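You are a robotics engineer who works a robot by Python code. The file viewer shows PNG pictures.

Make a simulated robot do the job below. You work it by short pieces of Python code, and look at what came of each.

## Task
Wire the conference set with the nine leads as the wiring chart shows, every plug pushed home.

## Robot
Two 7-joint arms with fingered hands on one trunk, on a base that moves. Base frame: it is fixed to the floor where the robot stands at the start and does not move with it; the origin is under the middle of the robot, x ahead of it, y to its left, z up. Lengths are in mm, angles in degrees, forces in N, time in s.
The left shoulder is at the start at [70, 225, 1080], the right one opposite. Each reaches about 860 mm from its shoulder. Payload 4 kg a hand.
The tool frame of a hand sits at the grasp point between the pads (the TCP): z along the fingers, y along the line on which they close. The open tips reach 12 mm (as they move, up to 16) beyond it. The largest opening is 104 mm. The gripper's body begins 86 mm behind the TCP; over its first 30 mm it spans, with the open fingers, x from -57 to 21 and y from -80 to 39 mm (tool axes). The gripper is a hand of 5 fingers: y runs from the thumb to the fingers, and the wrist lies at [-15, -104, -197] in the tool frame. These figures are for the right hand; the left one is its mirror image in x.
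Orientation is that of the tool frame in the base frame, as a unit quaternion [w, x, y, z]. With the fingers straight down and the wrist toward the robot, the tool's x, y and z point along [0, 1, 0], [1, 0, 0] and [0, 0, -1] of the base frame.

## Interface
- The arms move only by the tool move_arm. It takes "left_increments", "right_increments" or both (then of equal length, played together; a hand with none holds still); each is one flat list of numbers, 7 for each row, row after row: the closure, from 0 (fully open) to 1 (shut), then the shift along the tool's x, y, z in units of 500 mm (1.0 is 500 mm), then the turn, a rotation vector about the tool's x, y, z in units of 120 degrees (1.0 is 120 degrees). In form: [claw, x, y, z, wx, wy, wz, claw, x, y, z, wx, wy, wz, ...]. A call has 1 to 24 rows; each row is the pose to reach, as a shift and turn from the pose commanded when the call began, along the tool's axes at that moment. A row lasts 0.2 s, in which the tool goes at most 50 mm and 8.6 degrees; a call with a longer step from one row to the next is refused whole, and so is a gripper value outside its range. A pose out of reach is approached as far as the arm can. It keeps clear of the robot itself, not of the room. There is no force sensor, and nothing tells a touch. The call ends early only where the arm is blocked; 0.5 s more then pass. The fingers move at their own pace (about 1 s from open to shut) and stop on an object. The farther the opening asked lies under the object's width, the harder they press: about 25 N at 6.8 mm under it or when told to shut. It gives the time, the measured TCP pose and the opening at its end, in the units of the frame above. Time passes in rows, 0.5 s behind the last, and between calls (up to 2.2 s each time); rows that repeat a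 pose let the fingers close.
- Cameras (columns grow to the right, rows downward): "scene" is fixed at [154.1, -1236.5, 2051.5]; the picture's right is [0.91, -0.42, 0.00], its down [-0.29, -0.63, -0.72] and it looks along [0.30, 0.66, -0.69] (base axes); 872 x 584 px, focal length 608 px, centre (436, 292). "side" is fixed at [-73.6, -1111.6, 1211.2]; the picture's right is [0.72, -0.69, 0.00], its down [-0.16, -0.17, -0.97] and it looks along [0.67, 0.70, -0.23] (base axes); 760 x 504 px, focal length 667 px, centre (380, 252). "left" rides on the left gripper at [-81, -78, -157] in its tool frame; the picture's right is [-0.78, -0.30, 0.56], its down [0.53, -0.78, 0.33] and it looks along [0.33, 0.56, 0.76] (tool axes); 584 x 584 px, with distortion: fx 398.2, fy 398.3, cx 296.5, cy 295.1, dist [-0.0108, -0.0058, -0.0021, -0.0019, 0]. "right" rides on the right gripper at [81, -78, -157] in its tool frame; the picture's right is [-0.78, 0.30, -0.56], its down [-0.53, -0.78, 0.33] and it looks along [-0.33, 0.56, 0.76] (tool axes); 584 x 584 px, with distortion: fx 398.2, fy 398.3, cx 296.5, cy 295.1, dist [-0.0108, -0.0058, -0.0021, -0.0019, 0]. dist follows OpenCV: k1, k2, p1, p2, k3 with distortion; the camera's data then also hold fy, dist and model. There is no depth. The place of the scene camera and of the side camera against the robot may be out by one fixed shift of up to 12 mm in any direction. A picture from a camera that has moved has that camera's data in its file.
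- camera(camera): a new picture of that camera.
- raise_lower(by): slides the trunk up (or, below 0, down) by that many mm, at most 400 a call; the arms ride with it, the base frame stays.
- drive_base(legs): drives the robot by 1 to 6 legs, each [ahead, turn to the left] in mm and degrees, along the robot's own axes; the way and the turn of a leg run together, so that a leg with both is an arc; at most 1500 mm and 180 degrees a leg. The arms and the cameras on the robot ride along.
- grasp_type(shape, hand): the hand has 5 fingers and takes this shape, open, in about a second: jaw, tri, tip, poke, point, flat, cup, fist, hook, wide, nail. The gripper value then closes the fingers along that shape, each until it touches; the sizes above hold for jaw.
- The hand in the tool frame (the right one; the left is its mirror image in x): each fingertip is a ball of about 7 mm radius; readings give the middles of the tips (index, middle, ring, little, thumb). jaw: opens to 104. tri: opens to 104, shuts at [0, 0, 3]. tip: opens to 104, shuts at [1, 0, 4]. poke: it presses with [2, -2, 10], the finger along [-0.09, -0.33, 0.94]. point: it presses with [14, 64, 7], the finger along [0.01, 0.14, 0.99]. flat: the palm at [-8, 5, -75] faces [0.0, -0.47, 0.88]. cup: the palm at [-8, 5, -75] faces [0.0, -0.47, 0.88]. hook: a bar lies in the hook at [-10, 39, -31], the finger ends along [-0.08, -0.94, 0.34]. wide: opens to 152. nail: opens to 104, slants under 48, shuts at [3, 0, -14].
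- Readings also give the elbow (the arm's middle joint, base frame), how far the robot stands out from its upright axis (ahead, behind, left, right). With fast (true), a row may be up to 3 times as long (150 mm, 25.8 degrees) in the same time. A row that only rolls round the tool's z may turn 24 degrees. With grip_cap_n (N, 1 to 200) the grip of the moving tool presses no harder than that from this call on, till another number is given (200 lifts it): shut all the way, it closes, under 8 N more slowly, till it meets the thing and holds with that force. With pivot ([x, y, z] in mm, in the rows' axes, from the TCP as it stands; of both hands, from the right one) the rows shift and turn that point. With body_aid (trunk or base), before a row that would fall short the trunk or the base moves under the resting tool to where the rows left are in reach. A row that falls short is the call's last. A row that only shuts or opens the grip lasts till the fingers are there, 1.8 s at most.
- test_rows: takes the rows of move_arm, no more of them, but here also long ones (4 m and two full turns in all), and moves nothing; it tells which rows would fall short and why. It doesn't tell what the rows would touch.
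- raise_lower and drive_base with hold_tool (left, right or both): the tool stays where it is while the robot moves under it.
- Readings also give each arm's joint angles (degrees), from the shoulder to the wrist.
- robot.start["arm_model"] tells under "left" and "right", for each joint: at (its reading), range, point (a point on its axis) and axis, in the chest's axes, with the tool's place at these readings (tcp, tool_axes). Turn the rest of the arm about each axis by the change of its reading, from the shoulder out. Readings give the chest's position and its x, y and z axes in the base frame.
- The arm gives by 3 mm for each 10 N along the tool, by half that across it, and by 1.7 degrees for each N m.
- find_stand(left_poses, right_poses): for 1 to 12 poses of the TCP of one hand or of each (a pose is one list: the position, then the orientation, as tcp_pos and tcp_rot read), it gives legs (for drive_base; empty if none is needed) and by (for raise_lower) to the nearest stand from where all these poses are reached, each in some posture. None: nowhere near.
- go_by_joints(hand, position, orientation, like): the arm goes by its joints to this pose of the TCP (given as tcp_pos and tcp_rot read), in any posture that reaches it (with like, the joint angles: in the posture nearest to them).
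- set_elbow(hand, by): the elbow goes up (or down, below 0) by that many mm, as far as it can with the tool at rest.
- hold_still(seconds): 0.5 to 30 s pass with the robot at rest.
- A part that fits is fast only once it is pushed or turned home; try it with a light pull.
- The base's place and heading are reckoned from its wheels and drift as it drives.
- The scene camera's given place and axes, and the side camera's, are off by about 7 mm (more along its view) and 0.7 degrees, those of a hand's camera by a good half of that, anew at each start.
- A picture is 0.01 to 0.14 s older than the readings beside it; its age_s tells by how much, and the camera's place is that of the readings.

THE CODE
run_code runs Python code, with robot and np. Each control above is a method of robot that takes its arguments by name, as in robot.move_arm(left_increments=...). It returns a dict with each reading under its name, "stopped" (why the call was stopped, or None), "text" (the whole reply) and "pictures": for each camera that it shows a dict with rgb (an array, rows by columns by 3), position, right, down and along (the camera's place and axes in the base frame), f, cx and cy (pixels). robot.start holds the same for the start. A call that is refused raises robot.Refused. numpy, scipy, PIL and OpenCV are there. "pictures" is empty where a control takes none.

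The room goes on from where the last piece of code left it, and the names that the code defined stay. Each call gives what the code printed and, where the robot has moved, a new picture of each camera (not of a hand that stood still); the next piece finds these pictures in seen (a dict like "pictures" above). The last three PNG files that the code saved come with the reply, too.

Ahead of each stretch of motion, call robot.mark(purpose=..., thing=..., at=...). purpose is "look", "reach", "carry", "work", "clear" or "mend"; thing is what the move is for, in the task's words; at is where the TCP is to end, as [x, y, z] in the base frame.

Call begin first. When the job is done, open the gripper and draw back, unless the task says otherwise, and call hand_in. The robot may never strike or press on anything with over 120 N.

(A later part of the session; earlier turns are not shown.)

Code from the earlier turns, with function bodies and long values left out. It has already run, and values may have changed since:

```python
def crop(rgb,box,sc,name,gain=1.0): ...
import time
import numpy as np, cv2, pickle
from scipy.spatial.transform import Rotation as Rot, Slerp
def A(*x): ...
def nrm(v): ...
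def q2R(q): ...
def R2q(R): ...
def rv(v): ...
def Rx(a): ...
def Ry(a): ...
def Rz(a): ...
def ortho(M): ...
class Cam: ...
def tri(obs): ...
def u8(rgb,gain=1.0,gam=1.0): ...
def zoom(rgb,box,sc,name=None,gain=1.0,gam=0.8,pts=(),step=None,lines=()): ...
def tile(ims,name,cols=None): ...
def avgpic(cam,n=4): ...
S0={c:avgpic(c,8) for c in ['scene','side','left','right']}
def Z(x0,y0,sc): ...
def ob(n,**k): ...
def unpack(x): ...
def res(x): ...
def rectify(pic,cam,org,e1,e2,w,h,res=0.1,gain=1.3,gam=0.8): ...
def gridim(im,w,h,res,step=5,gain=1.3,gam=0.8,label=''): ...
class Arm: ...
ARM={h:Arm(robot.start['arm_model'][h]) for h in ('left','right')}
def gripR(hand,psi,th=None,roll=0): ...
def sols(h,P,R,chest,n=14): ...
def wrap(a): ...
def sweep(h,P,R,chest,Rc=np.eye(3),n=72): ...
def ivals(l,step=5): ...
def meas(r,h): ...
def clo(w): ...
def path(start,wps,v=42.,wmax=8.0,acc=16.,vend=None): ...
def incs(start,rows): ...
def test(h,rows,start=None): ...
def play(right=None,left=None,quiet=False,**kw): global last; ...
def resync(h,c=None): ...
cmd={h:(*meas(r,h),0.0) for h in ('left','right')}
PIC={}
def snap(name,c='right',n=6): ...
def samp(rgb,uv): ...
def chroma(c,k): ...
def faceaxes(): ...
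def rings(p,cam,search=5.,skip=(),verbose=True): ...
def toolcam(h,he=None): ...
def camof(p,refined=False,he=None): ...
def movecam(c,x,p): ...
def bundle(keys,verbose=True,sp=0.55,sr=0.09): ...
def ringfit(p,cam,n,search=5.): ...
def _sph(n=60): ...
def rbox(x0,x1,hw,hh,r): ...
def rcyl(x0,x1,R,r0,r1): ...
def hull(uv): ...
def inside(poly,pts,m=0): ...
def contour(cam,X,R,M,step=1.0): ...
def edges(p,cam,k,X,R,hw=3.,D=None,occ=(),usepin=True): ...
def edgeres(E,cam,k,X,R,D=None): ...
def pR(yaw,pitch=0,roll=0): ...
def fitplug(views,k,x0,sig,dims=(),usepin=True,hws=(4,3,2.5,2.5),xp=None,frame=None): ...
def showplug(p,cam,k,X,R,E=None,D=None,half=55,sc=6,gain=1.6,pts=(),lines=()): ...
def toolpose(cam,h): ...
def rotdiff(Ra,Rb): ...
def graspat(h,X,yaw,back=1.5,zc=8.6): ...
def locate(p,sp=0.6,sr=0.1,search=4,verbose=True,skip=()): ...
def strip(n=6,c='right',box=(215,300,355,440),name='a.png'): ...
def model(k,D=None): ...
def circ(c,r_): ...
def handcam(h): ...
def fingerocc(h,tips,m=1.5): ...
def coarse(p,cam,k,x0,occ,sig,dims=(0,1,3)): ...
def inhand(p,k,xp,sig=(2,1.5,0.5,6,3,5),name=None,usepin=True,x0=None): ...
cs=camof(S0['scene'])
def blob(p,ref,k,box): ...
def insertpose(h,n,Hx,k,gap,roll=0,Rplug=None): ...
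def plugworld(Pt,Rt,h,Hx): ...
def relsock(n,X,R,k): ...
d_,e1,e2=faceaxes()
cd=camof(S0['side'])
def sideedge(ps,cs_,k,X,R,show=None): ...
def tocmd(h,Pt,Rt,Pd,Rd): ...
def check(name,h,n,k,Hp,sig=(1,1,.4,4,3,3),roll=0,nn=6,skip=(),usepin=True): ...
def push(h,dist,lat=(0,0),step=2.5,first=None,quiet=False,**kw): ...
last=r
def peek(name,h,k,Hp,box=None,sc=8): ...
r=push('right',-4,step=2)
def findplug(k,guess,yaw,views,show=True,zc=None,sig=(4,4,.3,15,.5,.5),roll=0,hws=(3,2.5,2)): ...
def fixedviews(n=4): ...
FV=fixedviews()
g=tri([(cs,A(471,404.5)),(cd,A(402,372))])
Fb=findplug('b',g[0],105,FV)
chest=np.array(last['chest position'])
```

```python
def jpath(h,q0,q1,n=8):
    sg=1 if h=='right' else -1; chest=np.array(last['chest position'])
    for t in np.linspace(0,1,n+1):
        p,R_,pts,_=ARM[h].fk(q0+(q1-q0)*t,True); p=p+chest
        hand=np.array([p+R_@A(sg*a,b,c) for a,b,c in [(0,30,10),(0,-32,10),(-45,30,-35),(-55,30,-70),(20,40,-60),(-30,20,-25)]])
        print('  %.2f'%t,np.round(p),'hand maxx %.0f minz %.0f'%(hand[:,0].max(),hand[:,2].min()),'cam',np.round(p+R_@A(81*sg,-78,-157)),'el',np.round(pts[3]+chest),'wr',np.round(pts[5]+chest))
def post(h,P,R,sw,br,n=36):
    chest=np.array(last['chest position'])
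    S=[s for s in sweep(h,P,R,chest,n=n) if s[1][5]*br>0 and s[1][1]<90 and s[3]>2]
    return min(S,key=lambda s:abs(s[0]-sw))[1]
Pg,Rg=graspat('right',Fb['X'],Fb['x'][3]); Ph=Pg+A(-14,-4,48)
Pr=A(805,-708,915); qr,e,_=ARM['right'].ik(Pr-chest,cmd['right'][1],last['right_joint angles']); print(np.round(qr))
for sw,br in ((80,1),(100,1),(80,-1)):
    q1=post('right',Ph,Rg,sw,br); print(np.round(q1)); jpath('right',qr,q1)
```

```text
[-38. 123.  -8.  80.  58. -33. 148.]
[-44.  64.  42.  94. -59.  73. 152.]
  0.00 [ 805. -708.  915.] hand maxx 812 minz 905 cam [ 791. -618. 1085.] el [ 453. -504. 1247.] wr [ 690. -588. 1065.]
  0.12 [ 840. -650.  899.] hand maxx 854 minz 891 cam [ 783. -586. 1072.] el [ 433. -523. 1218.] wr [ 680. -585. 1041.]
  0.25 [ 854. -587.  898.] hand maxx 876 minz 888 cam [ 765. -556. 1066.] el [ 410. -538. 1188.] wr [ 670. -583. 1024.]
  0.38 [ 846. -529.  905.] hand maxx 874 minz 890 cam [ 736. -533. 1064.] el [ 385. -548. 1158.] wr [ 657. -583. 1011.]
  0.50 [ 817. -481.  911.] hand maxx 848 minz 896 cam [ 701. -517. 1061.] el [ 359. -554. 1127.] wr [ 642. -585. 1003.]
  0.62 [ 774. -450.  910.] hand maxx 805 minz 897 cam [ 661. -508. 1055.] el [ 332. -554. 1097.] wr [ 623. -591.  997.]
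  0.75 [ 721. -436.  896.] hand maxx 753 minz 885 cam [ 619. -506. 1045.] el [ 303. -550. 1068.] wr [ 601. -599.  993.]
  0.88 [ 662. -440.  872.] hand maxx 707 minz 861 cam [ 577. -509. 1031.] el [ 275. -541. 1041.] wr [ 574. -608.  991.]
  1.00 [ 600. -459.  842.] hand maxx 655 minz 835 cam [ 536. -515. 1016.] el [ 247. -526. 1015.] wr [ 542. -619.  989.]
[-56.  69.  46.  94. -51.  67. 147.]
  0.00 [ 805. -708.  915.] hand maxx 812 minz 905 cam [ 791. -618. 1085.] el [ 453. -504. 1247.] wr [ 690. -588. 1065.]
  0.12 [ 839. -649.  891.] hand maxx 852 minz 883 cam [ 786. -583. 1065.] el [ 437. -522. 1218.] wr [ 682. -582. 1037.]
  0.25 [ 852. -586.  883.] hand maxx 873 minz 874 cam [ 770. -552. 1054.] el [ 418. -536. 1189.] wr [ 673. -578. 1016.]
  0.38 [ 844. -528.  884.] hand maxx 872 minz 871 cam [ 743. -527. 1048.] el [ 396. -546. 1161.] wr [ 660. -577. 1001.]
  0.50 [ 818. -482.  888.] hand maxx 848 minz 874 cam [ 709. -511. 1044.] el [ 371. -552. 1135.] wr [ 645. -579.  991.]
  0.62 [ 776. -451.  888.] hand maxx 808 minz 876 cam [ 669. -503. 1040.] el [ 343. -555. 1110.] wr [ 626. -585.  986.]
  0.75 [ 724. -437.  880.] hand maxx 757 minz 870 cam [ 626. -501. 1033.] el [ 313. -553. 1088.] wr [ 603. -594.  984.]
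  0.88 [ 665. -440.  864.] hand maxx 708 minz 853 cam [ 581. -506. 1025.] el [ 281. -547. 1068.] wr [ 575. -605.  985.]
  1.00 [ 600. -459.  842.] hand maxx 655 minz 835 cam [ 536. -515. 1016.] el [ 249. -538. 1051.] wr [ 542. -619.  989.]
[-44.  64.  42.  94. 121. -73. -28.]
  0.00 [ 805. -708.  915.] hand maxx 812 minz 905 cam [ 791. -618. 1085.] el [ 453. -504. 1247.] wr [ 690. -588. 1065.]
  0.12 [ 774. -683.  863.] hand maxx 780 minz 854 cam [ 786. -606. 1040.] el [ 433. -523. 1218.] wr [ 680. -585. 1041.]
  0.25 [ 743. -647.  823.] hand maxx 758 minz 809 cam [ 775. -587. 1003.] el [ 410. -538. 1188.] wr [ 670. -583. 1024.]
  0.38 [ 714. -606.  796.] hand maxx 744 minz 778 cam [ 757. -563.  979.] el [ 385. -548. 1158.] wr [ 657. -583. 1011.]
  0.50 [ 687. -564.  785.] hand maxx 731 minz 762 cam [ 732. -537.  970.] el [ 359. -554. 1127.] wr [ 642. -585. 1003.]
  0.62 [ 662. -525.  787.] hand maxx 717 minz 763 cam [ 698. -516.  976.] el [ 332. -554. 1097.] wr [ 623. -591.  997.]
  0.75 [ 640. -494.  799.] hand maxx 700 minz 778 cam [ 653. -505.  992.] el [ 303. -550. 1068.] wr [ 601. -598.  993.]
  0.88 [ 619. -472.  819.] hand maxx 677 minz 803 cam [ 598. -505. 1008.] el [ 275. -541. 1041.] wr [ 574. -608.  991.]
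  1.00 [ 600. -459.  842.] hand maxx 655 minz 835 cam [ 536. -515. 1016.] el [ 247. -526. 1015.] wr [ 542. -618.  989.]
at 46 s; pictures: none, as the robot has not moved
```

```python
OPEN=clo(31)
def release(h,back=0,w=29):
    d,e1,e2=faceaxes(); P,R,c=cmd[h]; P=P+d*back
    return [(P,R,c if back else clo(w)),(P,R,clo(w))][0 if back else 1:]
P,R,c=cmd['right']; P0=P+d_*3.5
robot.mark(purpose='clear',thing='blue plug in MIC 5: IN',at=[790,-700,905])
r=play(right=[(P0,R,1.0),(P0,R,OPEN)]); print(r['right_fingertips'])
p=snap('r1','right',3)
rows=path(cmd['right'],[(P0+A(-18,0,28),R,OPEN),(A(765,-670,905),gripR('right',15),OPEN),(A(680,-540,880),gripR('right',65),OPEN)],v=44,acc=12,vend=16)
print(len(rows),test('right',rows))
zoom(p['rgb'],(215,310,355,440),7,'a.png',2.5,step=10)
```

```text
r t48.6 [ 836.8 -710.9  862.8] err [ 0.35 -0.03  1.59] [ 0.07 -0.24 -0.09] w 31.8 q [-58. 125.   2.  70.  57. -28. 154.] el [ 499. -493. 1208.] cz 1121.3
[[-0.1, 23.2, 4.1], [-8.4, -4.2, -48.1], [-25.1, -6.7, -55.7], [-36.9, -6.9, -61.7], [0.7, -23.7, 2.8]]
13 every row is in reach
at 49 s; pictures: scene, right, side, a.png
```

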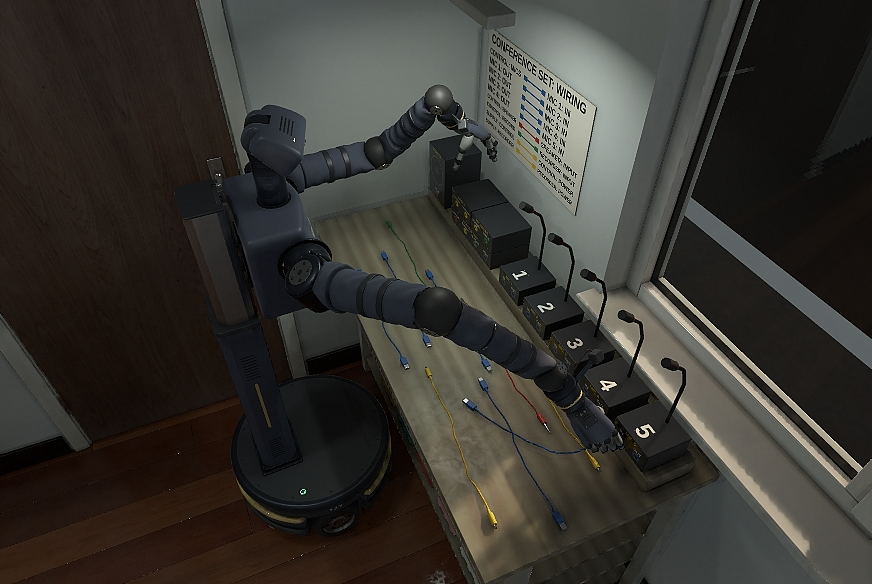

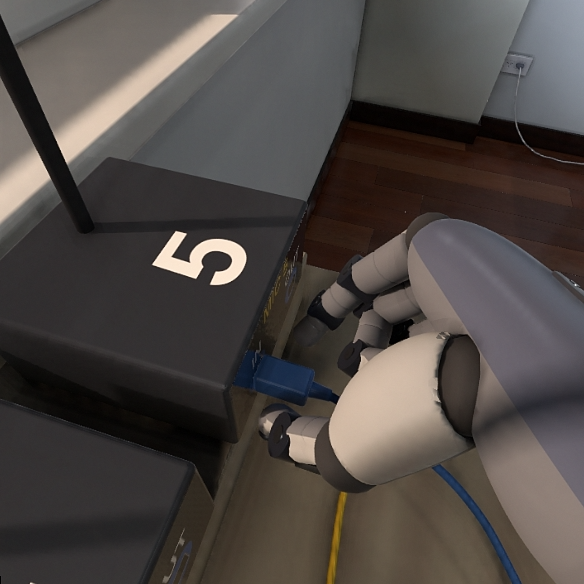

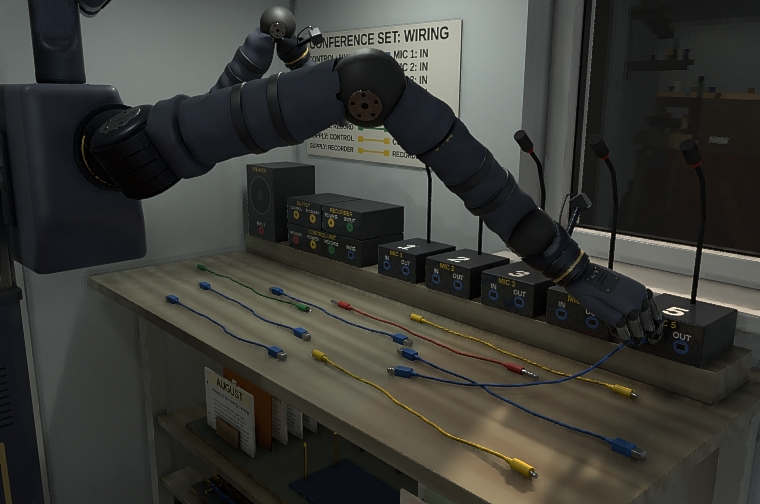

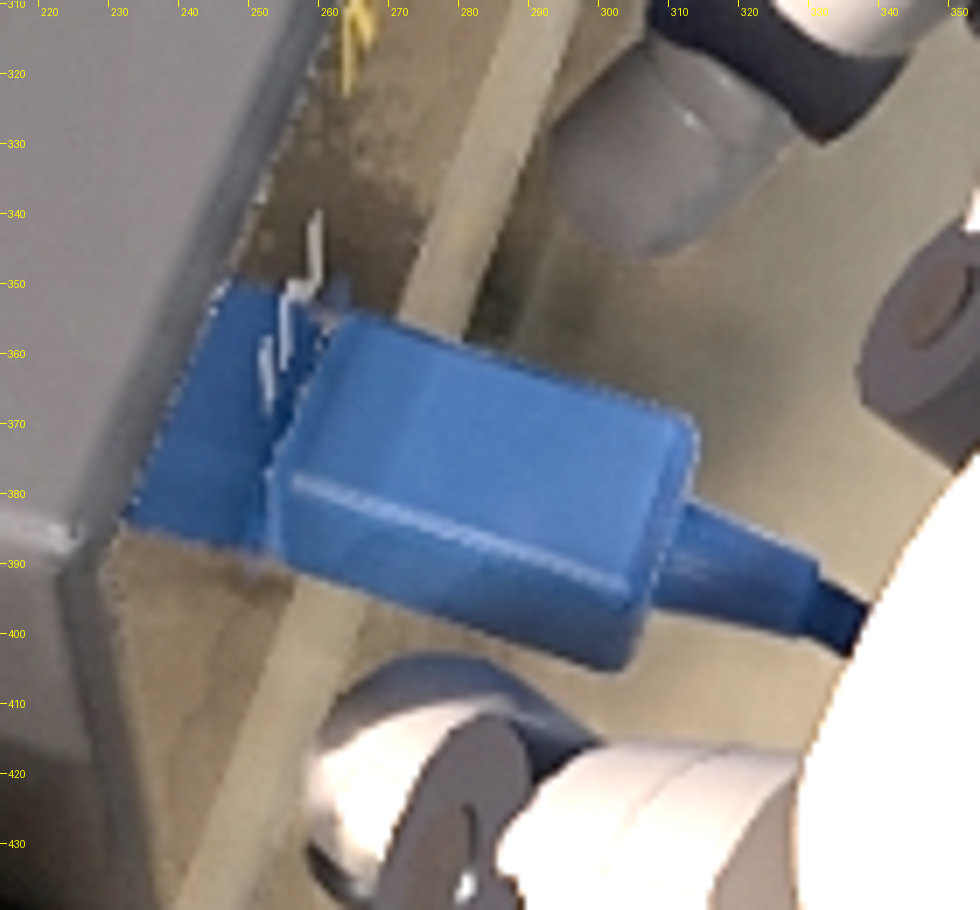

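```python
robot.mark(purpose='reach',thing='blue lead, second plug',at=[613,-455,794])
r=play(right=rows)
qr=np.array(r['right_joint angles'])
for sw,br in ((80,1),(80,-1)):
    q1=post('right',Ph,Rg,sw,br); print(np.round(q1)); jpath('right',qr,q1,5)
```

```text
r t51.7 [ 678.8 -540.6  881.6] err [-1.2 -0.6  1.6] [ 0.18 -0.13  0.18] w 31.8 q [ 18. 112. -61.  98.  18.  23. 126.] el [ 303. -539. 1227.] cz 1121.4
[-44.  64.  42.  94. -59.  73. 152.]
  0.00 [ 680. -540.  882.] hand maxx 710 minz 874 cam [ 595. -537. 1055.] el [ 305. -537. 1227.] wr [ 529. -617. 1027.]
  0.20 [ 712. -432.  880.] hand maxx 748 minz 872 cam [ 624. -480. 1045.] el [ 338. -550. 1181.] wr [ 593. -575. 1006.]
  0.40 [ 708. -367.  882.] hand maxx 755 minz 872 cam [ 627. -450. 1037.] el [ 348. -554. 1128.] wr [ 626. -546.  990.]
  0.60 [ 688. -354.  878.] hand maxx 746 minz 867 cam [ 614. -449. 1029.] el [ 335. -552. 1078.] wr [ 630. -544.  981.]
  0.80 [ 655. -388.  863.] hand maxx 716 minz 852 cam [ 585. -474. 1021.] el [ 299. -543. 1038.] wr [ 603. -571.  980.]
  1.00 [ 600. -459.  842.] hand maxx 655 minz 835 cam [ 536. -515. 1016.] el [ 247. -526. 1015.] wr [ 542. -619.  989.]
[-44.  64.  42.  94. 121. -73. -28.]
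  0.00 [ 680. -540.  882.] hand maxx 710 minz 874 cam [ 595. -537. 1055.] el [ 305. -537. 1227.] wr [ 529. -617. 1027.]
  0.20 [ 765. -534.  868.] hand maxx 795 minz 852 cam [ 659. -492. 1024.] el [ 338. -550. 1181.] wr [ 593. -575. 1006.]
  0.40 [ 782. -528.  830.] hand maxx 811 minz 816 cam [ 697. -465.  991.] el [ 348. -554. 1128.] wr [ 626. -546.  990.]
  0.60 [ 744. -504.  793.] hand maxx 785 minz 782 cam [ 690. -455.  972.] el [ 335. -552. 1078.] wr [ 630. -544.  981.]
  0.80 [ 677. -472.  794.] hand maxx 728 minz 779 cam [ 636. -469.  982.] el [ 299. -543. 1038.] wr [ 603. -571.  980.]
  1.00 [ 600. -459.  842.] hand maxx 655 minz 835 cam [ 536. -515. 1016.] el [ 247. -526. 1015.] wr [ 542. -618.  989.]
at 52 s; pictures: scene, right, side
```

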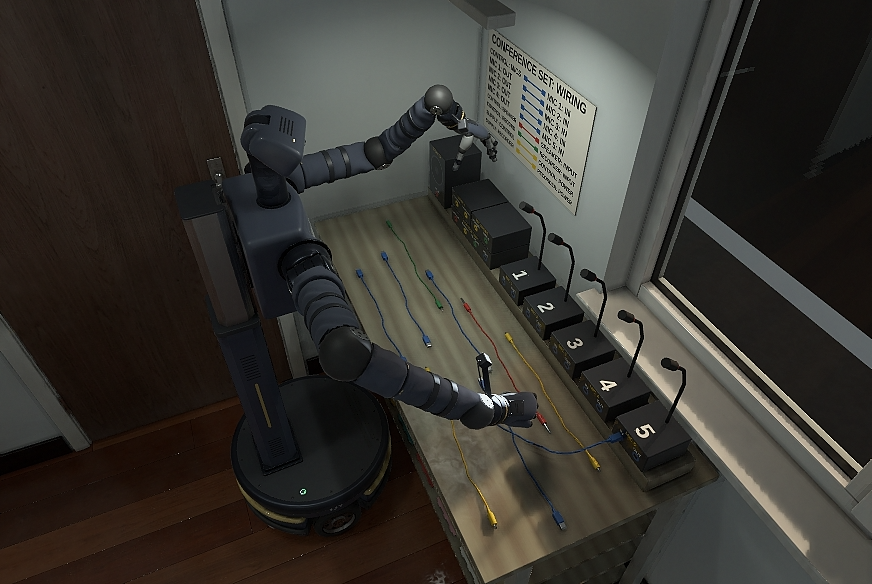

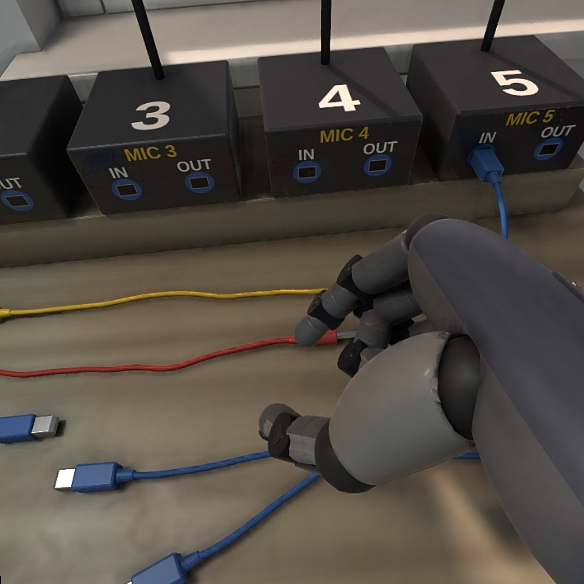

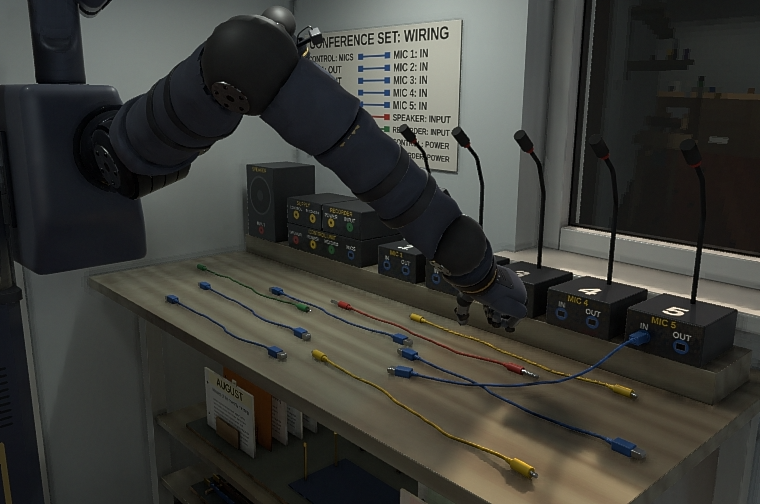

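```python
p=snap('m1'); locate(p,1.5,0.15,skip=('M5I',))
KEYS=['s0scene','s0side','s0left','s0right','s1left','s1right','h1','g1','m1','i1']
bundle(KEYS,sp=1.0,sr=0.12)
cd=camof(S0['side']); cs=camof(S0['scene'])
q1=post('right',Ph,Rg,90,1); print(q1)
r=robot.go_by_joints(hand='right',position=[float(x) for x in Ph],orientation=R2q(Rg),like=[float(x) for x in q1]); last=r
cmd['right']=(Ph,Rg,OPEN); print(r['stopped'],r['clock'],r['right_tcp_pos'],Ph,r['right_joint angles'],r['right_elbow'],r['right_gripper_width'])
p=snap('h2'); cam=locate(p,1.0,0.12,skip=('M5I',))
Fb=findplug('b',Fb['X'],Fb['x'][3],[(p,cam,fingerocc('right',last['right_fingertips']))],zc=789.0)
```

```text
located [ 0.53 -1.21 -0.93 -0.06  0.03  0.04] {'M2O': ([-0.11, 0.0], 51), 'M3I': ([0.0, 0.04], 68), 'M3O': ([0.05, -0.13], 65), 'M4I': ([-0.06, 0.05], 63), 'M4O': ([-0.02, 0.03], 64), 'M5O': ([0.03, 0.0], 68)}
scene [-5.56  4.23 12.65  0.04  0.28  0.15] +- [5.42 4.84 2.69 0.15 0.18 0.15]
side [ 0.64  4.58  1.31 -0.    0.2  -0.15] +- [2.22 3.07 1.41 0.12 0.09 0.13]
left [ 0.38 -0.24  0.97 -0.1  -0.15 -0.06] +- [1.39 1.37 1.49 0.14 0.14 0.12]
right [-1.82 -0.39  7.03  0.02  0.05 -0.14] +- [0.58 0.78 1.49 0.11 0.09 0.08]
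{'yaw': np.float64(-1.62540679009085), 'boff': array([ 0.5 , -0.4 ,  0.01]), 'x0': np.float64(875.0091112134619), 'zl': np.float64(855.6073057106738), 'zu': np.float64(918.1235837589804)}
s0scene rms 0.52 
s0side rms 0.33 
s0left rms 0.33 [ 0.09 -0.32 -0.35  0.01 -0.02  0.03]
s0right rms 0.30 [ 0.04  0.22  0.24  0.01 -0.02  0.  ]
s1left rms 0.18 [-0.01  0.27  0.24  0.02  0.01  0.01]
s1right rms 0.32 [-0.1  -0.46  0.55 -0.02 -0.01 -0.01]
h1 rms 0.17 [ 0.45  0.26  0.28 -0.07  0.02 -0.02]
g1 rms 0.13 [-0.51  1.43  0.04  0.12 -0.01  0.03]
m1 rms 0.16 [ 0.67 -0.25 -0.77 -0.06  0.03  0.02]
i1 rms 0.07 [-0.55 -0.99 -0.1  -0.    0.    0.  ]
pri rms 0.64 
pose rms 0.41 
plane rms 0.13 
even rms 0.23 
tool rms 1.42 [-1.17 -0.8   0.5   2.41]
{'SPK': (884.4, 331.8, 855.6), 'CSPK': (880.1, 177.1, 855.6), 'SUPC': (880.0, 173.1, 918.1), 'CP': (878.0, 107.2, 855.6), 'SUPR': (878.1, 107.3, 918.1), 'CREC': (876.1, 37.2, 855.6), 'RECP': (876.1, 36.9, 918.1), 'CMIC': (874.0, -32.7, 855.6), 'RECI': (874.2, -29.0, 918.1), 'M1I': (870.8, -149.7, 855.6), 'M1O': (869.1, -205.7, 855.6), 'M2I': (866.7, -289.6, 855.6), 'M2O': (865.2, -345.6, 855.6), 'M3I': (862.8, -429.5, 855.6), 'M3O': (861.2, -485.5, 855.6), 'M4I': (858.9, -569.5, 855.6), 'M4O': (857.3, -625.5, 855.6), 'M5I': (854.8, -709.5, 855.6), 'M5O': (853.3, -765.5, 855.6)}
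[-56.14  68.88  46.11  93.65 -50.48  67.09 146.96]
None 55.2 [599.5, -458.4, 842.6] [ 599.7  -459.27  842.45] [-53.8, 68.1, 44.9, 93.6, -51.9, 67.8, 147.5] [245.0, -535.2, 1046.7] 31.8
located [-1.65  0.02 -1.    0.    0.05  0.03] {'M1I': ([-0.08, 0.06], 53), 'M1O': ([0.0, 0.01], 70), 'M2I': ([0.02, -0.01], 68), 'M2O': ([0.09, 0.0], 67), 'M3I': ([-0.03, -0.03], 66), 'M3O': ([-0.03, -0.01], 68)}
plug [ 613.34 -450.96  788.99  110.51    0.01    0.  ] sd [0.13 0.13 0.29 0.66 0.48 0.5 ] mad 0.05
at 55 s; pictures: scene, right, side, a.png
```

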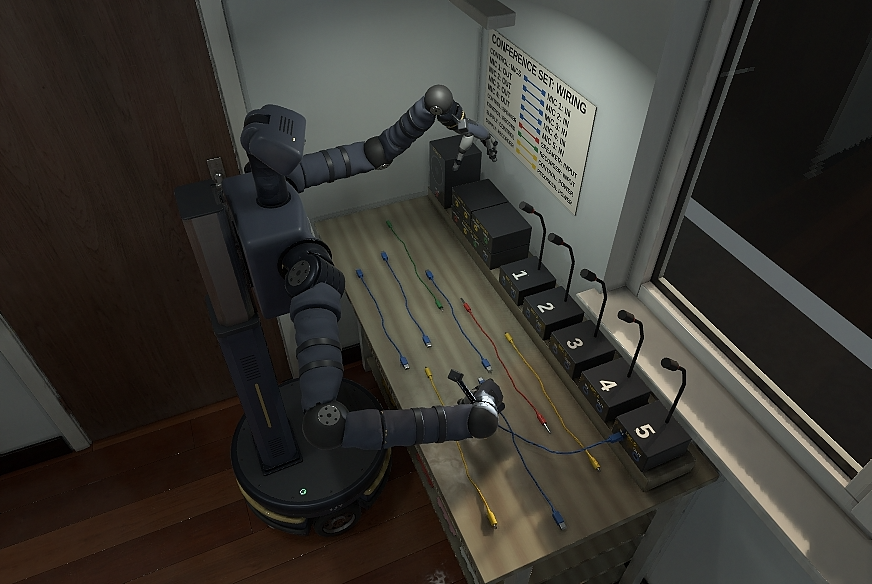

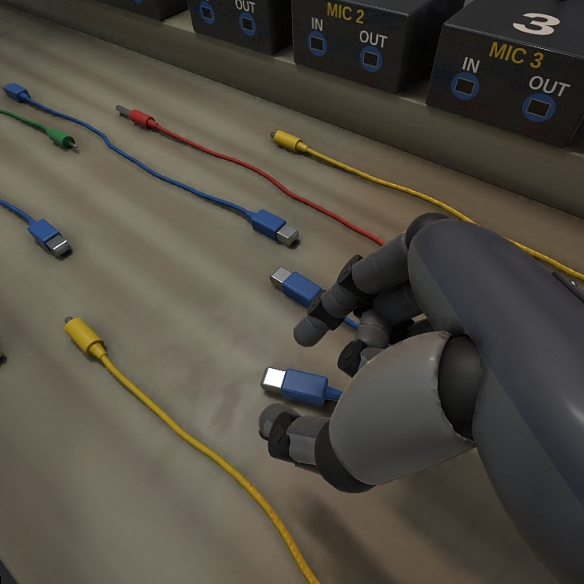

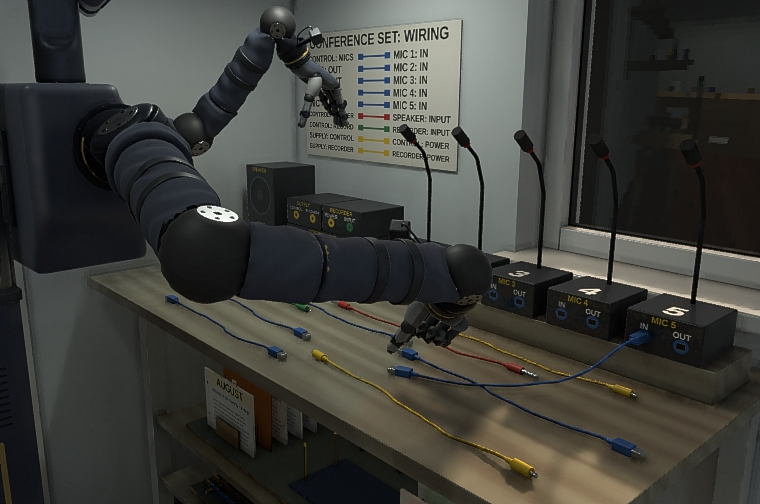

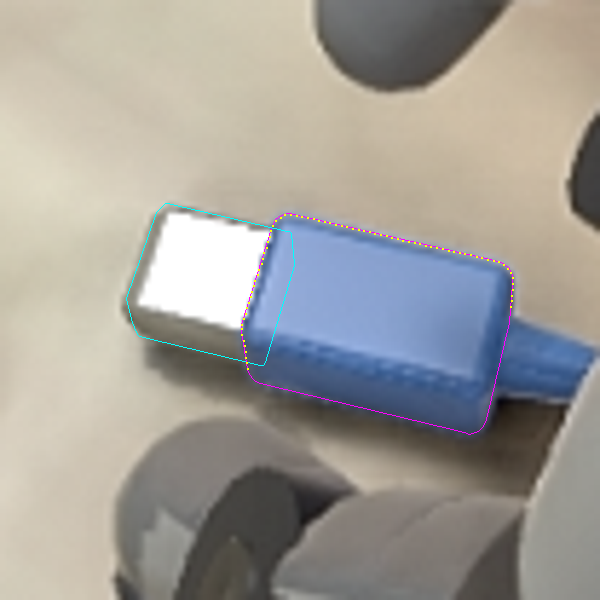

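```python
ZP={'b':788.6,'r':788.5,'g':788.5,'y':788.5}
def grasppose(h,X,yaw,k,dz=6.2,fx=4.3,lat=1.8):
    sg=1 if h=='right' else -1
    return A(X[0],X[1],ZP[k])-Rz(yaw)@A(fx,sg*lat,-dz),gripR(h,yaw)
def pick(h,k,F,cam,name,cap=10,dz=6.2,fx=4.3,lat=1.8,op=None,dyaw=0):
    Pt,Rt=toolpose(cam,h); Pg,Rg=grasppose(h,F['X'],F['x'][3]+dyaw,k,dz,fx,lat); Pc,Rc,_=tocmd(h,Pt,Rt,Pg,Rg); op=OPEN if op is None else op
    up=(cmd[h][0]-Pc); mid=Pc+A(up[0]*0.08,up[1]*0.08,up[2]*0.42)
    rows=path(cmd[h],[(mid,Rc,op),(Pc,Rc,op)],v=25,acc=12,vend=5); tt=test(h,rows)
    if 'every' not in tt: print(tt); return None
    r=play(**{h:rows+[(Pc,Rc,op),(Pc,Rc,1.0)]},grip_cap_n=cap); print(r[h+'_fingertips'])
    robot.camera(camera=h)
    p=snap(name,h,4); c=locate(p,1.0,0.12,skip=DONE); Pt2,Rt2=toolpose(c,h); sg=1 if h=='right' else -1
    print('true-target',Pt2-Pg)
    zz=ZP[k]-Pt2[2] if len(p['rings'])>1 else -dz
    return inhand(p,k,[fx+.5,sg*3.2,zz,0,0,0],sig=(2,1.5,.4,6,1.5,3 if k=='b' else .01),name='a.png')
DONE=['M5I']
Fb=findplug('b',Fb['X'],Fb['x'][3],[(p,cam,fingerocc('right',last['right_fingertips']))],zc=ZP['b'],show=False)
Pg,Rg=grasppose('right',Fb['X'],Fb['x'][3],'b'); Pi,Ri=insertpose('right','M4O',A(5.5,3.3,-6.2,1,3,1),'b',20)
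rows=path(cmd['right'],[(Pg,Rg,1)])+path((Pg,Rg,1),[(Pg+A(5,-10,40),Rg,1),(A(720,-560,860),gripR('right',45),1),(Pi,Ri,1),(Pi+d_*50,Ri,1)]); print(test('right',rows))
H=pick('right','b',Fb,cam,'c4')
```

```text
plug [ 613.49 -450.84  788.6   110.49    0.01    0.  ] sd [0.13 0.13 0.29 0.66 0.48 0.5 ] mad 0.05
right hand would fall short: row 15, 16, 17, 18, 19, 20, 21, 22, 23 (row 15: joint 5, 7 at its end (1 is at the shoulder); short by 6.0 mm and 3.0 degrees; another posture of the arm reaches the last pose; with body_aid the robot looks for a place from which the rows are in reach)
r t57.9 [ 617.2 -455.7  794.9] err [-0.29 -0.39 -0.02] [-0.28  0.03 -0.16] w 10.5 q [-43.  74.  26.  87. -46.  63. 140.] el [ 282. -544. 1047.] cz 1119.8
[[1.3, 10.9, 3.4], [-8.0, -4.2, -49.2], [-25.2, -6.8, -58.0], [-35.8, -8.1, -64.3], [0.0, -15.2, 3.2]]
located [-0.32  1.38 -0.08 -0.02 -0.    0.07] {'M3I': ([0.03, 0.01], 68)}
true-target [0.39 0.39 0.67]
in hand [ 3.69  2.64 -6.17  2.29  0.7  -1.05] sd [0.12 0.19 0.37 0.55 0.87 1.62] mad 0.18 137 tip [28.88  3.65 -5.86]
at 58 s; pictures: scene, right, side, a.png
```

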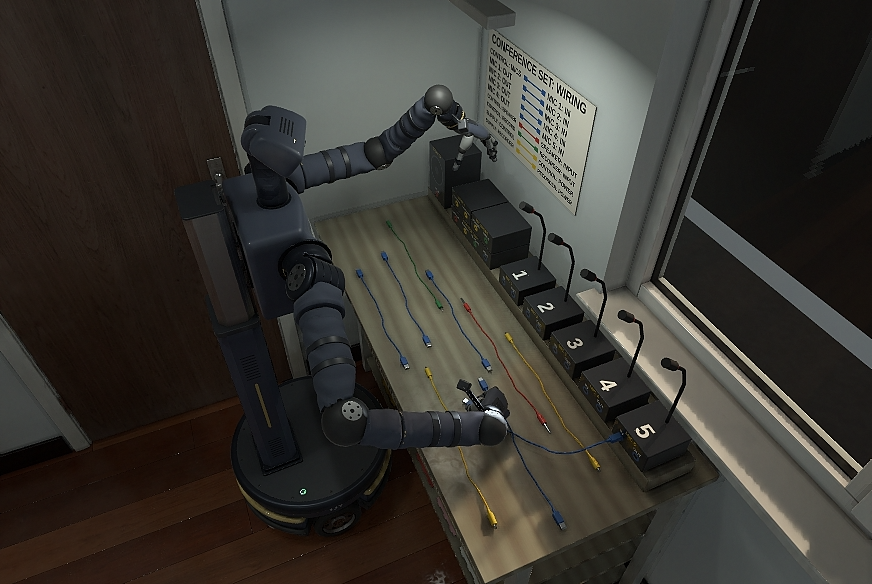

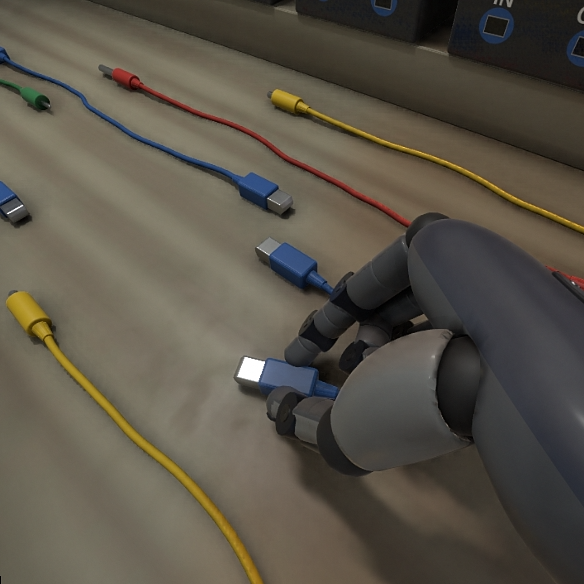

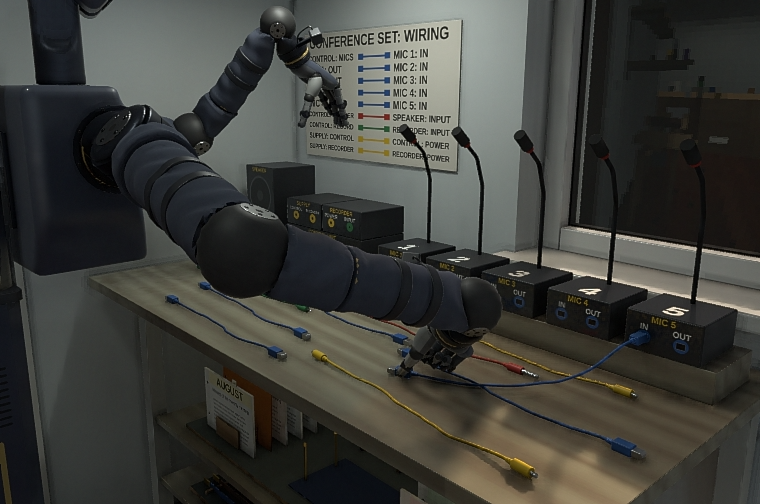

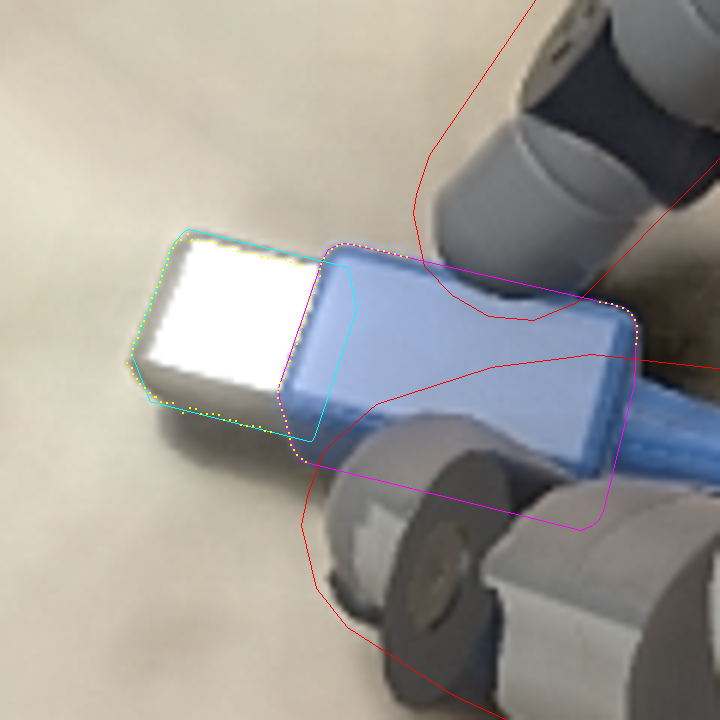

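```python
Hx=H['x'].copy(); Hx[4]+=2; Pi,Ri=insertpose('right','M4O',Hx,'b',20); Pg=cmd['right'][0]
for thm,psm,roll in [(50,50,0),(60,50,0),(70,50,0),(60,65,0),(70,65,0),(80,55,0),(50,50,-20),(38,50,-30)]:
    w=[(Pg+A(3,-6,35),gripR('right',105,40),1),(A(710,-545,885),gripR('right',psm,thm,roll),1),(Pi+A(-12,2,6),Ri,1),(Pi,Ri,1)]
    rows=path(cmd['right'],w); print(thm,psm,roll,len(rows),test('right',rows+[(Pi+d_*60,Ri,1)])[:130])
```

```text
50 50 0 18 right hand would fall short: row 8, 9, 10, 11, 12, 13, 14, 15, 16, 17, 18, 19 (row 8: joint 1, 7 at its end (1 is at the shoulder)
60 50 0 19 right hand would fall short: row 10, 11, 12, 13, 14, 15, 16, 17, 18, 19, 20 (row 10: joint 1, 7 at its end (1 is at the shoulder);
70 50 0 20 right hand would fall short: row 12, 13, 14, 15, 16, 17, 18, 19, 20, 21 (row 12: joint 1, 7 at its end (1 is at the shoulder); sho
60 65 0 19 right hand would fall short: row 11, 12, 13, 14, 15, 16, 17, 18, 19, 20 (row 11: joint 5, 7 at its end (1 is at the shoulder); sho
70 65 0 20 right hand would fall short: row 12, 13, 14, 15, 16, 17, 18, 19, 20, 21 (row 12: joint 1, 7 at its end (1 is at the shoulder); sho
80 55 0 21 right hand would fall short: row 14, 15, 16, 17, 18, 19, 20, 21, 22 (row 14: joint 1, 7 at its end (1 is at the shoulder); short b
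50 50 -20 19 right hand would fall short: row 13, 14, 15, 16, 17, 18, 19, 20 (row 13: joint 5, 7 at its end (1 is at the shoulder); short by 3.
38 50 -30 20 right hand would fall short: row 14, 15, 16, 17, 18, 19, 20, 21 (row 14: joint 5, 7 at its end (1 is at the shoulder); short by 4.
at 58 s; pictures: scene, side
```

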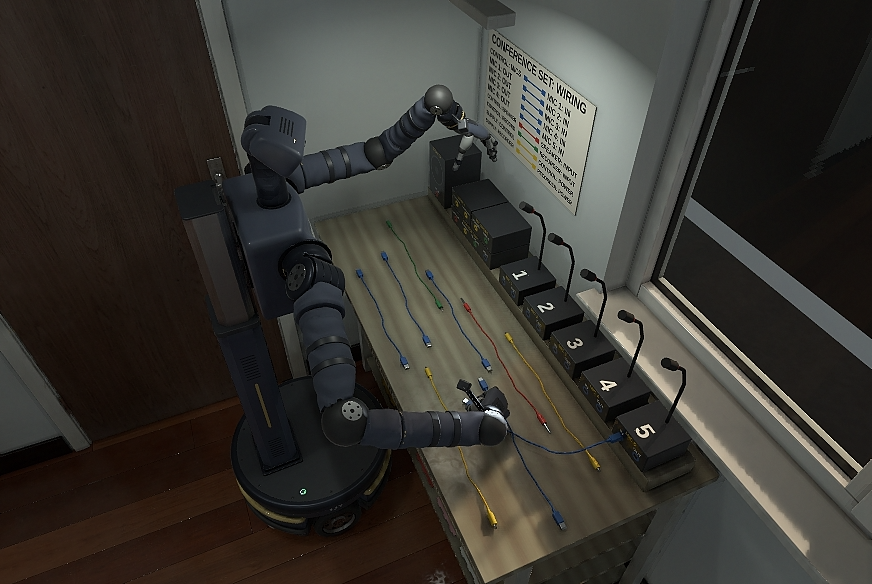

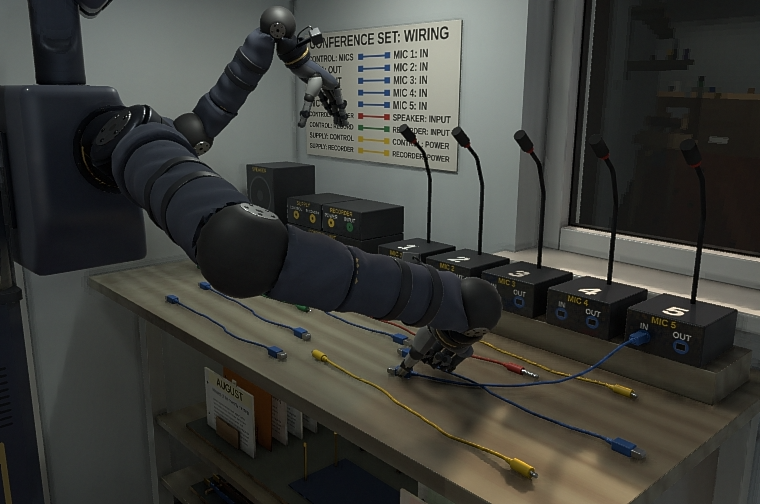

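```python
def simrows(h,q0,start,rows,chest=None,sub=2,show=False):
    chest=np.array(last['chest position']) if chest is None else chest; a=ARM[h]; q=np.array(q0,float); prev=start; out=[]
    for P,R,_ in rows:
        sl=Rot.from_matrix(prev[1].T@R).as_rotvec()
        for k in range(1,sub+1):
            q,e,pts=a.ik(prev[0]+(P-prev[0])*k/sub-chest,prev[1]@Rot.from_rotvec(sl*k/sub).as_matrix(),q,it=12)
        out.append((q.copy(),e,pts[3]+chest)); prev=(P,R)
        if show: print('  ',np.round(P),np.round(q),'%.1f'%e,np.round(pts[3]+chest))
    return out
st=PIC['r1']['cmd']; rws=path(st,[(st[0]+A(-18,0,28),st[1],OPEN),(A(765,-670,905),gripR('right',15),OPEN),(A(680,-540,880),gripR('right',65),OPEN)],v=44,acc=12,vend=16)
print(np.round(simrows('right',PIC['r1']['r']['right_joint angles'],st,rws)[-1][0]),'real 18 112 -61 98 18 23 126')
st=(A(659.6,-347.1,1236.5),gripR('right',90,0),0); rws=path(st,[(A(680,-330,950),gripR('right',90,25),.3),(A(750,-50,880),gripR('right',90),.6),(A(805,178,850),gripR('right',90),.7)],v=46)
print(np.round(simrows('right',[17.4,122.7,16.6,114.2,116.5,-72.8,30.5],st,rws,A(259.7,.4,1160.8))[-1][0]),'real 46 4 -64 88 18 -60 84')
q0=np.array(last['right_joint angles']); lift=(Pg+A(3,-6,40),cmd['right'][1],1)
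ql=simrows('right',q0,cmd['right'],[lift])[-1][0]
for sw in (70,90,105):
    q1=post('right',Pi+A(-15,0,5),Ri,sw,-1,72); print(np.round(q1)); jpath('right',ql,q1,6)
```

```text
[ 21. 111. -62.  98.  13.  22. 131.] real 18 112 -61 98 18 23 126
[ 46.   5. -65.  88.  18. -59.  85.] real 46 4 -64 88 18 -60 84
[  8.  67.  -3.  95.  24. -74. 116.]
  0.00 [ 620. -461.  835.] hand maxx 679 minz 827 cam [ 560. -520. 1008.] el [ 278. -544. 1051.] wr [ 570. -623.  981.]
  0.17 [ 725. -468.  880.] hand maxx 756 minz 862 cam [ 595. -510. 1017.] el [ 286. -542. 1037.] wr [ 583. -610.  980.]
  0.33 [ 799. -509.  930.] hand maxx 829 minz 908 cam [ 636. -508. 1033.] el [ 296. -539. 1024.] wr [ 599. -595.  981.]
  0.50 [ 839. -568.  957.] hand maxx 864 minz 936 cam [ 678. -516. 1050.] el [ 310. -537. 1013.] wr [ 617. -578.  986.]
  0.67 [ 846. -620.  949.] hand maxx 865 minz 933 cam [ 716. -532. 1061.] el [ 327. -534. 1003.] wr [ 636. -559.  994.]
  0.83 [ 830. -643.  912.] hand maxx 841 minz 900 cam [ 749. -547. 1058.] el [ 345. -531.  997.] wr [ 656. -538. 1005.]
  1.00 [ 794. -627.  867.] hand maxx 802 minz 858 cam [ 774. -550. 1043.] el [ 366. -528.  994.] wr [ 675. -516. 1021.]
[ 24.  81. -33.  95.  33. -67. 130.]
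  0.00 [ 620. -461.  835.] hand maxx 679 minz 827 cam [ 560. -520. 1008.] el [ 278. -544. 1051.] wr [ 570. -623.  981.]
  0.17 [ 724. -450.  875.] hand maxx 757 minz 859 cam [ 605. -502. 1018.] el [ 296. -545. 1044.] wr [ 595. -601.  977.]
  0.33 [ 803. -471.  917.] hand maxx 834 minz 898 cam [ 651. -494. 1034.] el [ 315. -546. 1041.] wr [ 618. -579.  979.]
  0.50 [ 852. -516.  939.] hand maxx 880 minz 922 cam [ 696. -497. 1051.] el [ 333. -546. 1043.] wr [ 638. -560.  986.]
  0.67 [ 867. -567.  933.] hand maxx 889 minz 920 cam [ 733. -511. 1061.] el [ 348. -547. 1049.] wr [ 654. -542.  996.]
  0.83 [ 847. -608.  904.] hand maxx 861 minz 894 cam [ 761. -530. 1058.] el [ 360. -548. 1057.] wr [ 666. -528. 1008.]
  1.00 [ 794. -627.  867.] hand maxx 802 minz 858 cam [ 774. -550. 1043.] el [ 369. -549. 1068.] wr [ 675. -516. 1021.]
[ 106.   83. -125.   95.   38.  -60.  140.]
  0.00 [ 620. -461.  835.] hand maxx 679 minz 827 cam [ 560. -520. 1008.] el [ 278. -544. 1051.] wr [ 570. -623.  981.]
  0.17 [ 730. -413.  865.] hand maxx 767 minz 851 cam [ 621. -482. 1009.] el [ 316. -544. 1036.] wr [ 616. -579.  962.]
  0.33 [ 817. -400.  900.] hand maxx 848 minz 885 cam [ 680. -455. 1025.] el [ 353. -544. 1039.] wr [ 654. -539.  964.]
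  0.50 [ 876. -424.  920.] hand maxx 906 minz 907 cam [ 730. -446. 1045.] el [ 380. -545. 1057.] wr [ 679. -512.  978.]
  0.67 [ 898. -482.  918.] hand maxx 924 minz 904 cam [ 766. -461. 1058.] el [ 394. -546. 1081.] wr [ 689. -501.  995.]
  0.83 [ 871. -560.  898.] hand maxx 888 minz 888 cam [ 783. -499. 1058.] el [ 394. -548. 1106.] wr [ 687. -505. 1011.]
  1.00 [ 794. -627.  867.] hand maxx 801 minz 858 cam [ 774. -550. 1043.] el [ 383. -551. 1124.] wr [ 675. -516. 1021.]
at 58 s; pictures: none, as the robot has not moved
```

```python
fast=r'''
def _rod(w,a):
    s,c=np.sin(a),np.cos(a); x,y,z=w; t=1-c
    return np.array([[c+x*x*t,x*y*t-z*s,x*z*t+y*s],[x*y*t+z*s,c+y*y*t,y*z*t-x*s],[x*z*t-y*s,y*z*t+x*s,c+z*z*t]])
def _fk(s,q,full=False):
    R=np.eye(3); t=np.zeros(3); pts=np.empty((7,3)); axs=np.empty((7,3)); dq=np.radians(np.asarray(q)-s.at)
    for i in range(7):
        pts[i]=R@s.pt[i]+t; axs[i]=R@s.ax[i]; R=R@_rod(s.ax[i],dq[i]); t=pts[i]-R@s.pt[i]
    if full: return R@s.tcp+t,R@s.R,pts,axs
    return R@s.tcp+t,R@s.R
Arm.fk=_fk
def score(h,out):
    a=ARM[h]; Q=np.array([o[0] for o in out]); m=np.minimum(Q-a.rng[:,0],a.rng[:,1]-Q)
    return max(o[1] for o in out),m.min(),m[-1].min(),np.abs(np.diff(Q,axis=0)).max(),min(o[2][2] for o in out)
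'''
exec(fast); open('fast.py','w').write(fast)
rs=np.random.RandomState(0); res_=[]; t=time.time()
for it in range(260):
    m=(A(rs.uniform(700,790),rs.uniform(-600,-490),rs.uniform(860,930)),rs.uniform(35,85),rs.uniform(45,85),rs.uniform(-25,15))
    w=[(Pg+A(8,-4,35),gripR('right',104,42),1),(m[0],gripR('right',*m[1:]),1),(Pi+A(-10,2,6),Ri,1),(Pi,Ri,1)]
    rows=path(cmd['right'],w); out=simrows('right',q0,cmd['right'],rows+[(Pi+d_*40,Ri,1)],sub=1); sc=score('right',out)
    if sc[0]<1 and sc[1]>3: res_.append((len(rows),m,sc,out[-1][0]))
    if time.time()-t>50: break
print(it,len(res_))
for x in sorted(res_,key=lambda x:x[0]+x[2][3]/10)[:8]: print(x[0],np.round(x[1][0]),np.round(x[1][1:]),np.round(x[2]),np.round(x[3]))
```

```text
259 0
at 58 s; pictures: none, as the robot has not moved
```

```python
res_=[]; t=time.time()
for it in range(400):
    m=(A(rs.uniform(730,800),rs.uniform(-620,-520),rs.uniform(865,930)),rs.uniform(10,45),rs.uniform(60,90),rs.uniform(-25,5))
    w=[(Pg+A(8,-4,35),gripR('right',104,42),1),(m[0],gripR('right',*m[1:]),1),(Pi+A(-10,2,6),Ri,1),(Pi,Ri,1)]
    rows=path(cmd['right'],w); out=simrows('right',q0,cmd['right'],rows+[(Pi+d_*40,Ri,1)],sub=1); sc=score('right',out)
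    if sc[0]<1 and sc[1]>1: res_.append((len(rows),m,sc,out[-1][0],w))
    if time.time()-t>50: break
print(it,len(res_))
res_.sort(key=lambda x:x[0]+x[2][3]/10)
for x in res_[:8]: print(x[0],np.round(x[1][0]),np.round(x[1][1:]),np.round(x[2]),np.round(x[3]),test('right',path(cmd['right'],x[4])+[(Pi+d_*60,Ri,1)])[:80])
```

```text
399 141
19 [ 793. -608.  876.] [34. 63. -8.] [  0.   3.   3.  18. 996.] [-63. 113.  33.  82.  47. -50. 148.] every row is in reach
20 [ 792. -550.  869.] [ 28.  69. -16.] [  0.   8.   9.  13. 931.] [-57. 118.  20.  82.  50. -45. 154.] every row is in reach
19 [ 798. -604.  883.] [35. 67.  1.] [   0.    2.    2.   23. 1012.] [-64. 112.  34.  82.  47. -50. 148.] every row is in reach
20 [ 770. -562.  885.] [ 32.  67. -20.] [  0.   2.   2.  15. 934.] [-64. 112.  35.  82.  47. -51. 147.] every row is in reach
20 [ 798. -608.  870.] [ 38.  65. -19.] [  0.   3.   3.  16. 947.] [-63. 113.  33.  82.  47. -50. 148.] every row is in reach
20 [ 785. -603.  901.] [ 24.  65. -20.] [  0.   3.   3.  16. 959.] [-63. 113.  32.  82.  47. -50. 148.] every row is in reach
20 [ 780. -568.  874.] [37. 72.  4.] [  0.   1.   1.  20. 991.] [-65. 112.  35.  82.  47. -51. 147.] every row is in reach
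20 [ 796. -608.  874.] [40. 68. -5.] [  0.   1.   3.  21. 991.] [-63. 113.  33.  82.  47. -50. 148.] every row is in reach
at 58 s; pictures: scene, side
```

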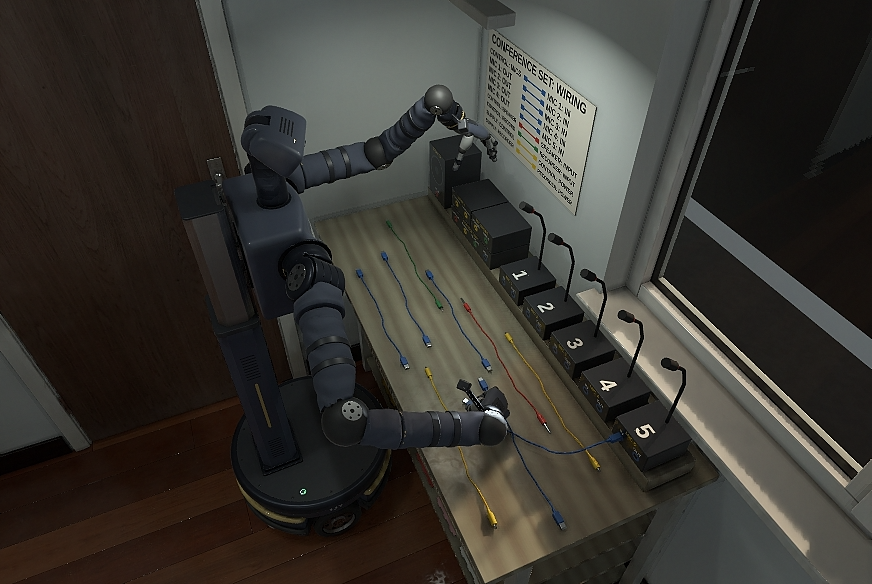

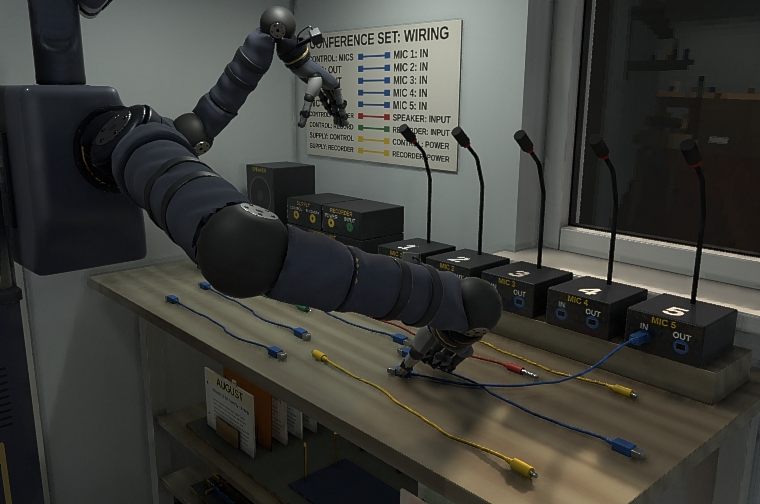

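```python
good=[x for x in res_ if x[3][1]<88]; print(len(good))
t=time.time()
for it in range(400):
    m=(A(rs.uniform(740,800),rs.uniform(-600,-480),rs.uniform(865,940)),rs.uniform(15,45),rs.uniform(62,92),rs.uniform(-30,5))
    w=[(Pg+A(8,-4,35),gripR('right',104,42),1),(m[0],gripR('right',*m[1:]),1),(Pi+A(-10,2,6),Ri,1),(Pi,Ri,1)]
    rows=path(cmd['right'],w); out=simrows('right',q0,cmd['right'],rows+[(Pi+d_*40,Ri,1)],sub=1); sc=score('right',out)
    if sc[0]<1 and sc[1]>1 and out[-1][0][1]<88: good.append((len(rows),m,sc,out[-1][0],w))
    if time.time()-t>40: break
good.sort(key=lambda x:x[0]+x[2][3]/10-min(x[2][1],15)/5)
for x in good[:8]: print(x[0],np.round(x[1][0]),np.round(x[1][1:]),np.round(x[2]),np.round(x[3]),test('right',path(cmd['right'],x[4])+[(Pi+d_*90,Ri,1)])[:80])
```

```text
25
21 [ 794. -544.  869.] [ 30.  77. -19.] [  0.  16.  43.  19. 879.] [ 29.  63. -21.  82.  22. -72. 114.] every row is in reach
21 [ 785. -556.  866.] [ 18.  71. -16.] [  0.  12.  43.  15. 915.] [ 29.  63. -21.  82.  22. -72. 114.] every row is in reach
21 [ 742. -524.  867.] [ 18.  67. -25.] [  0.  15.  43.  21. 917.] [ 28.  62. -20.  82.  22. -72. 113.] every row is in reach
21 [ 780. -599.  873.] [ 16.  65. -22.] [  0.  12.  43.  16. 936.] [ 28.  62. -20.  82.  22. -72. 113.] every row is in reach
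21 [ 769. -487.  870.] [ 20.  68. -22.] [  0.  10.  43.  13. 937.] [ 28.  62. -19.  82.  22. -72. 113.] every row is in reach
22 [ 785. -481.  900.] [ 24.  72. -27.] [  0.  16.  43.  13. 892.] [ 28.  62. -20.  82.  22. -72. 113.] every row is in reach
22 [ 763. -528.  867.] [ 14.  71. -22.] [  0.  16.  43.  14. 887.] [ 27.  61. -18.  82.  21. -72. 112.] every row is in reach
22 [ 790. -546.  874.] [ 20.  80. -18.] [  0.  19.  43.  14. 851.] [ 28.  62. -21.  82.  22. -72. 114.] every row is in reach
at 58 s; pictures: scene, side
```

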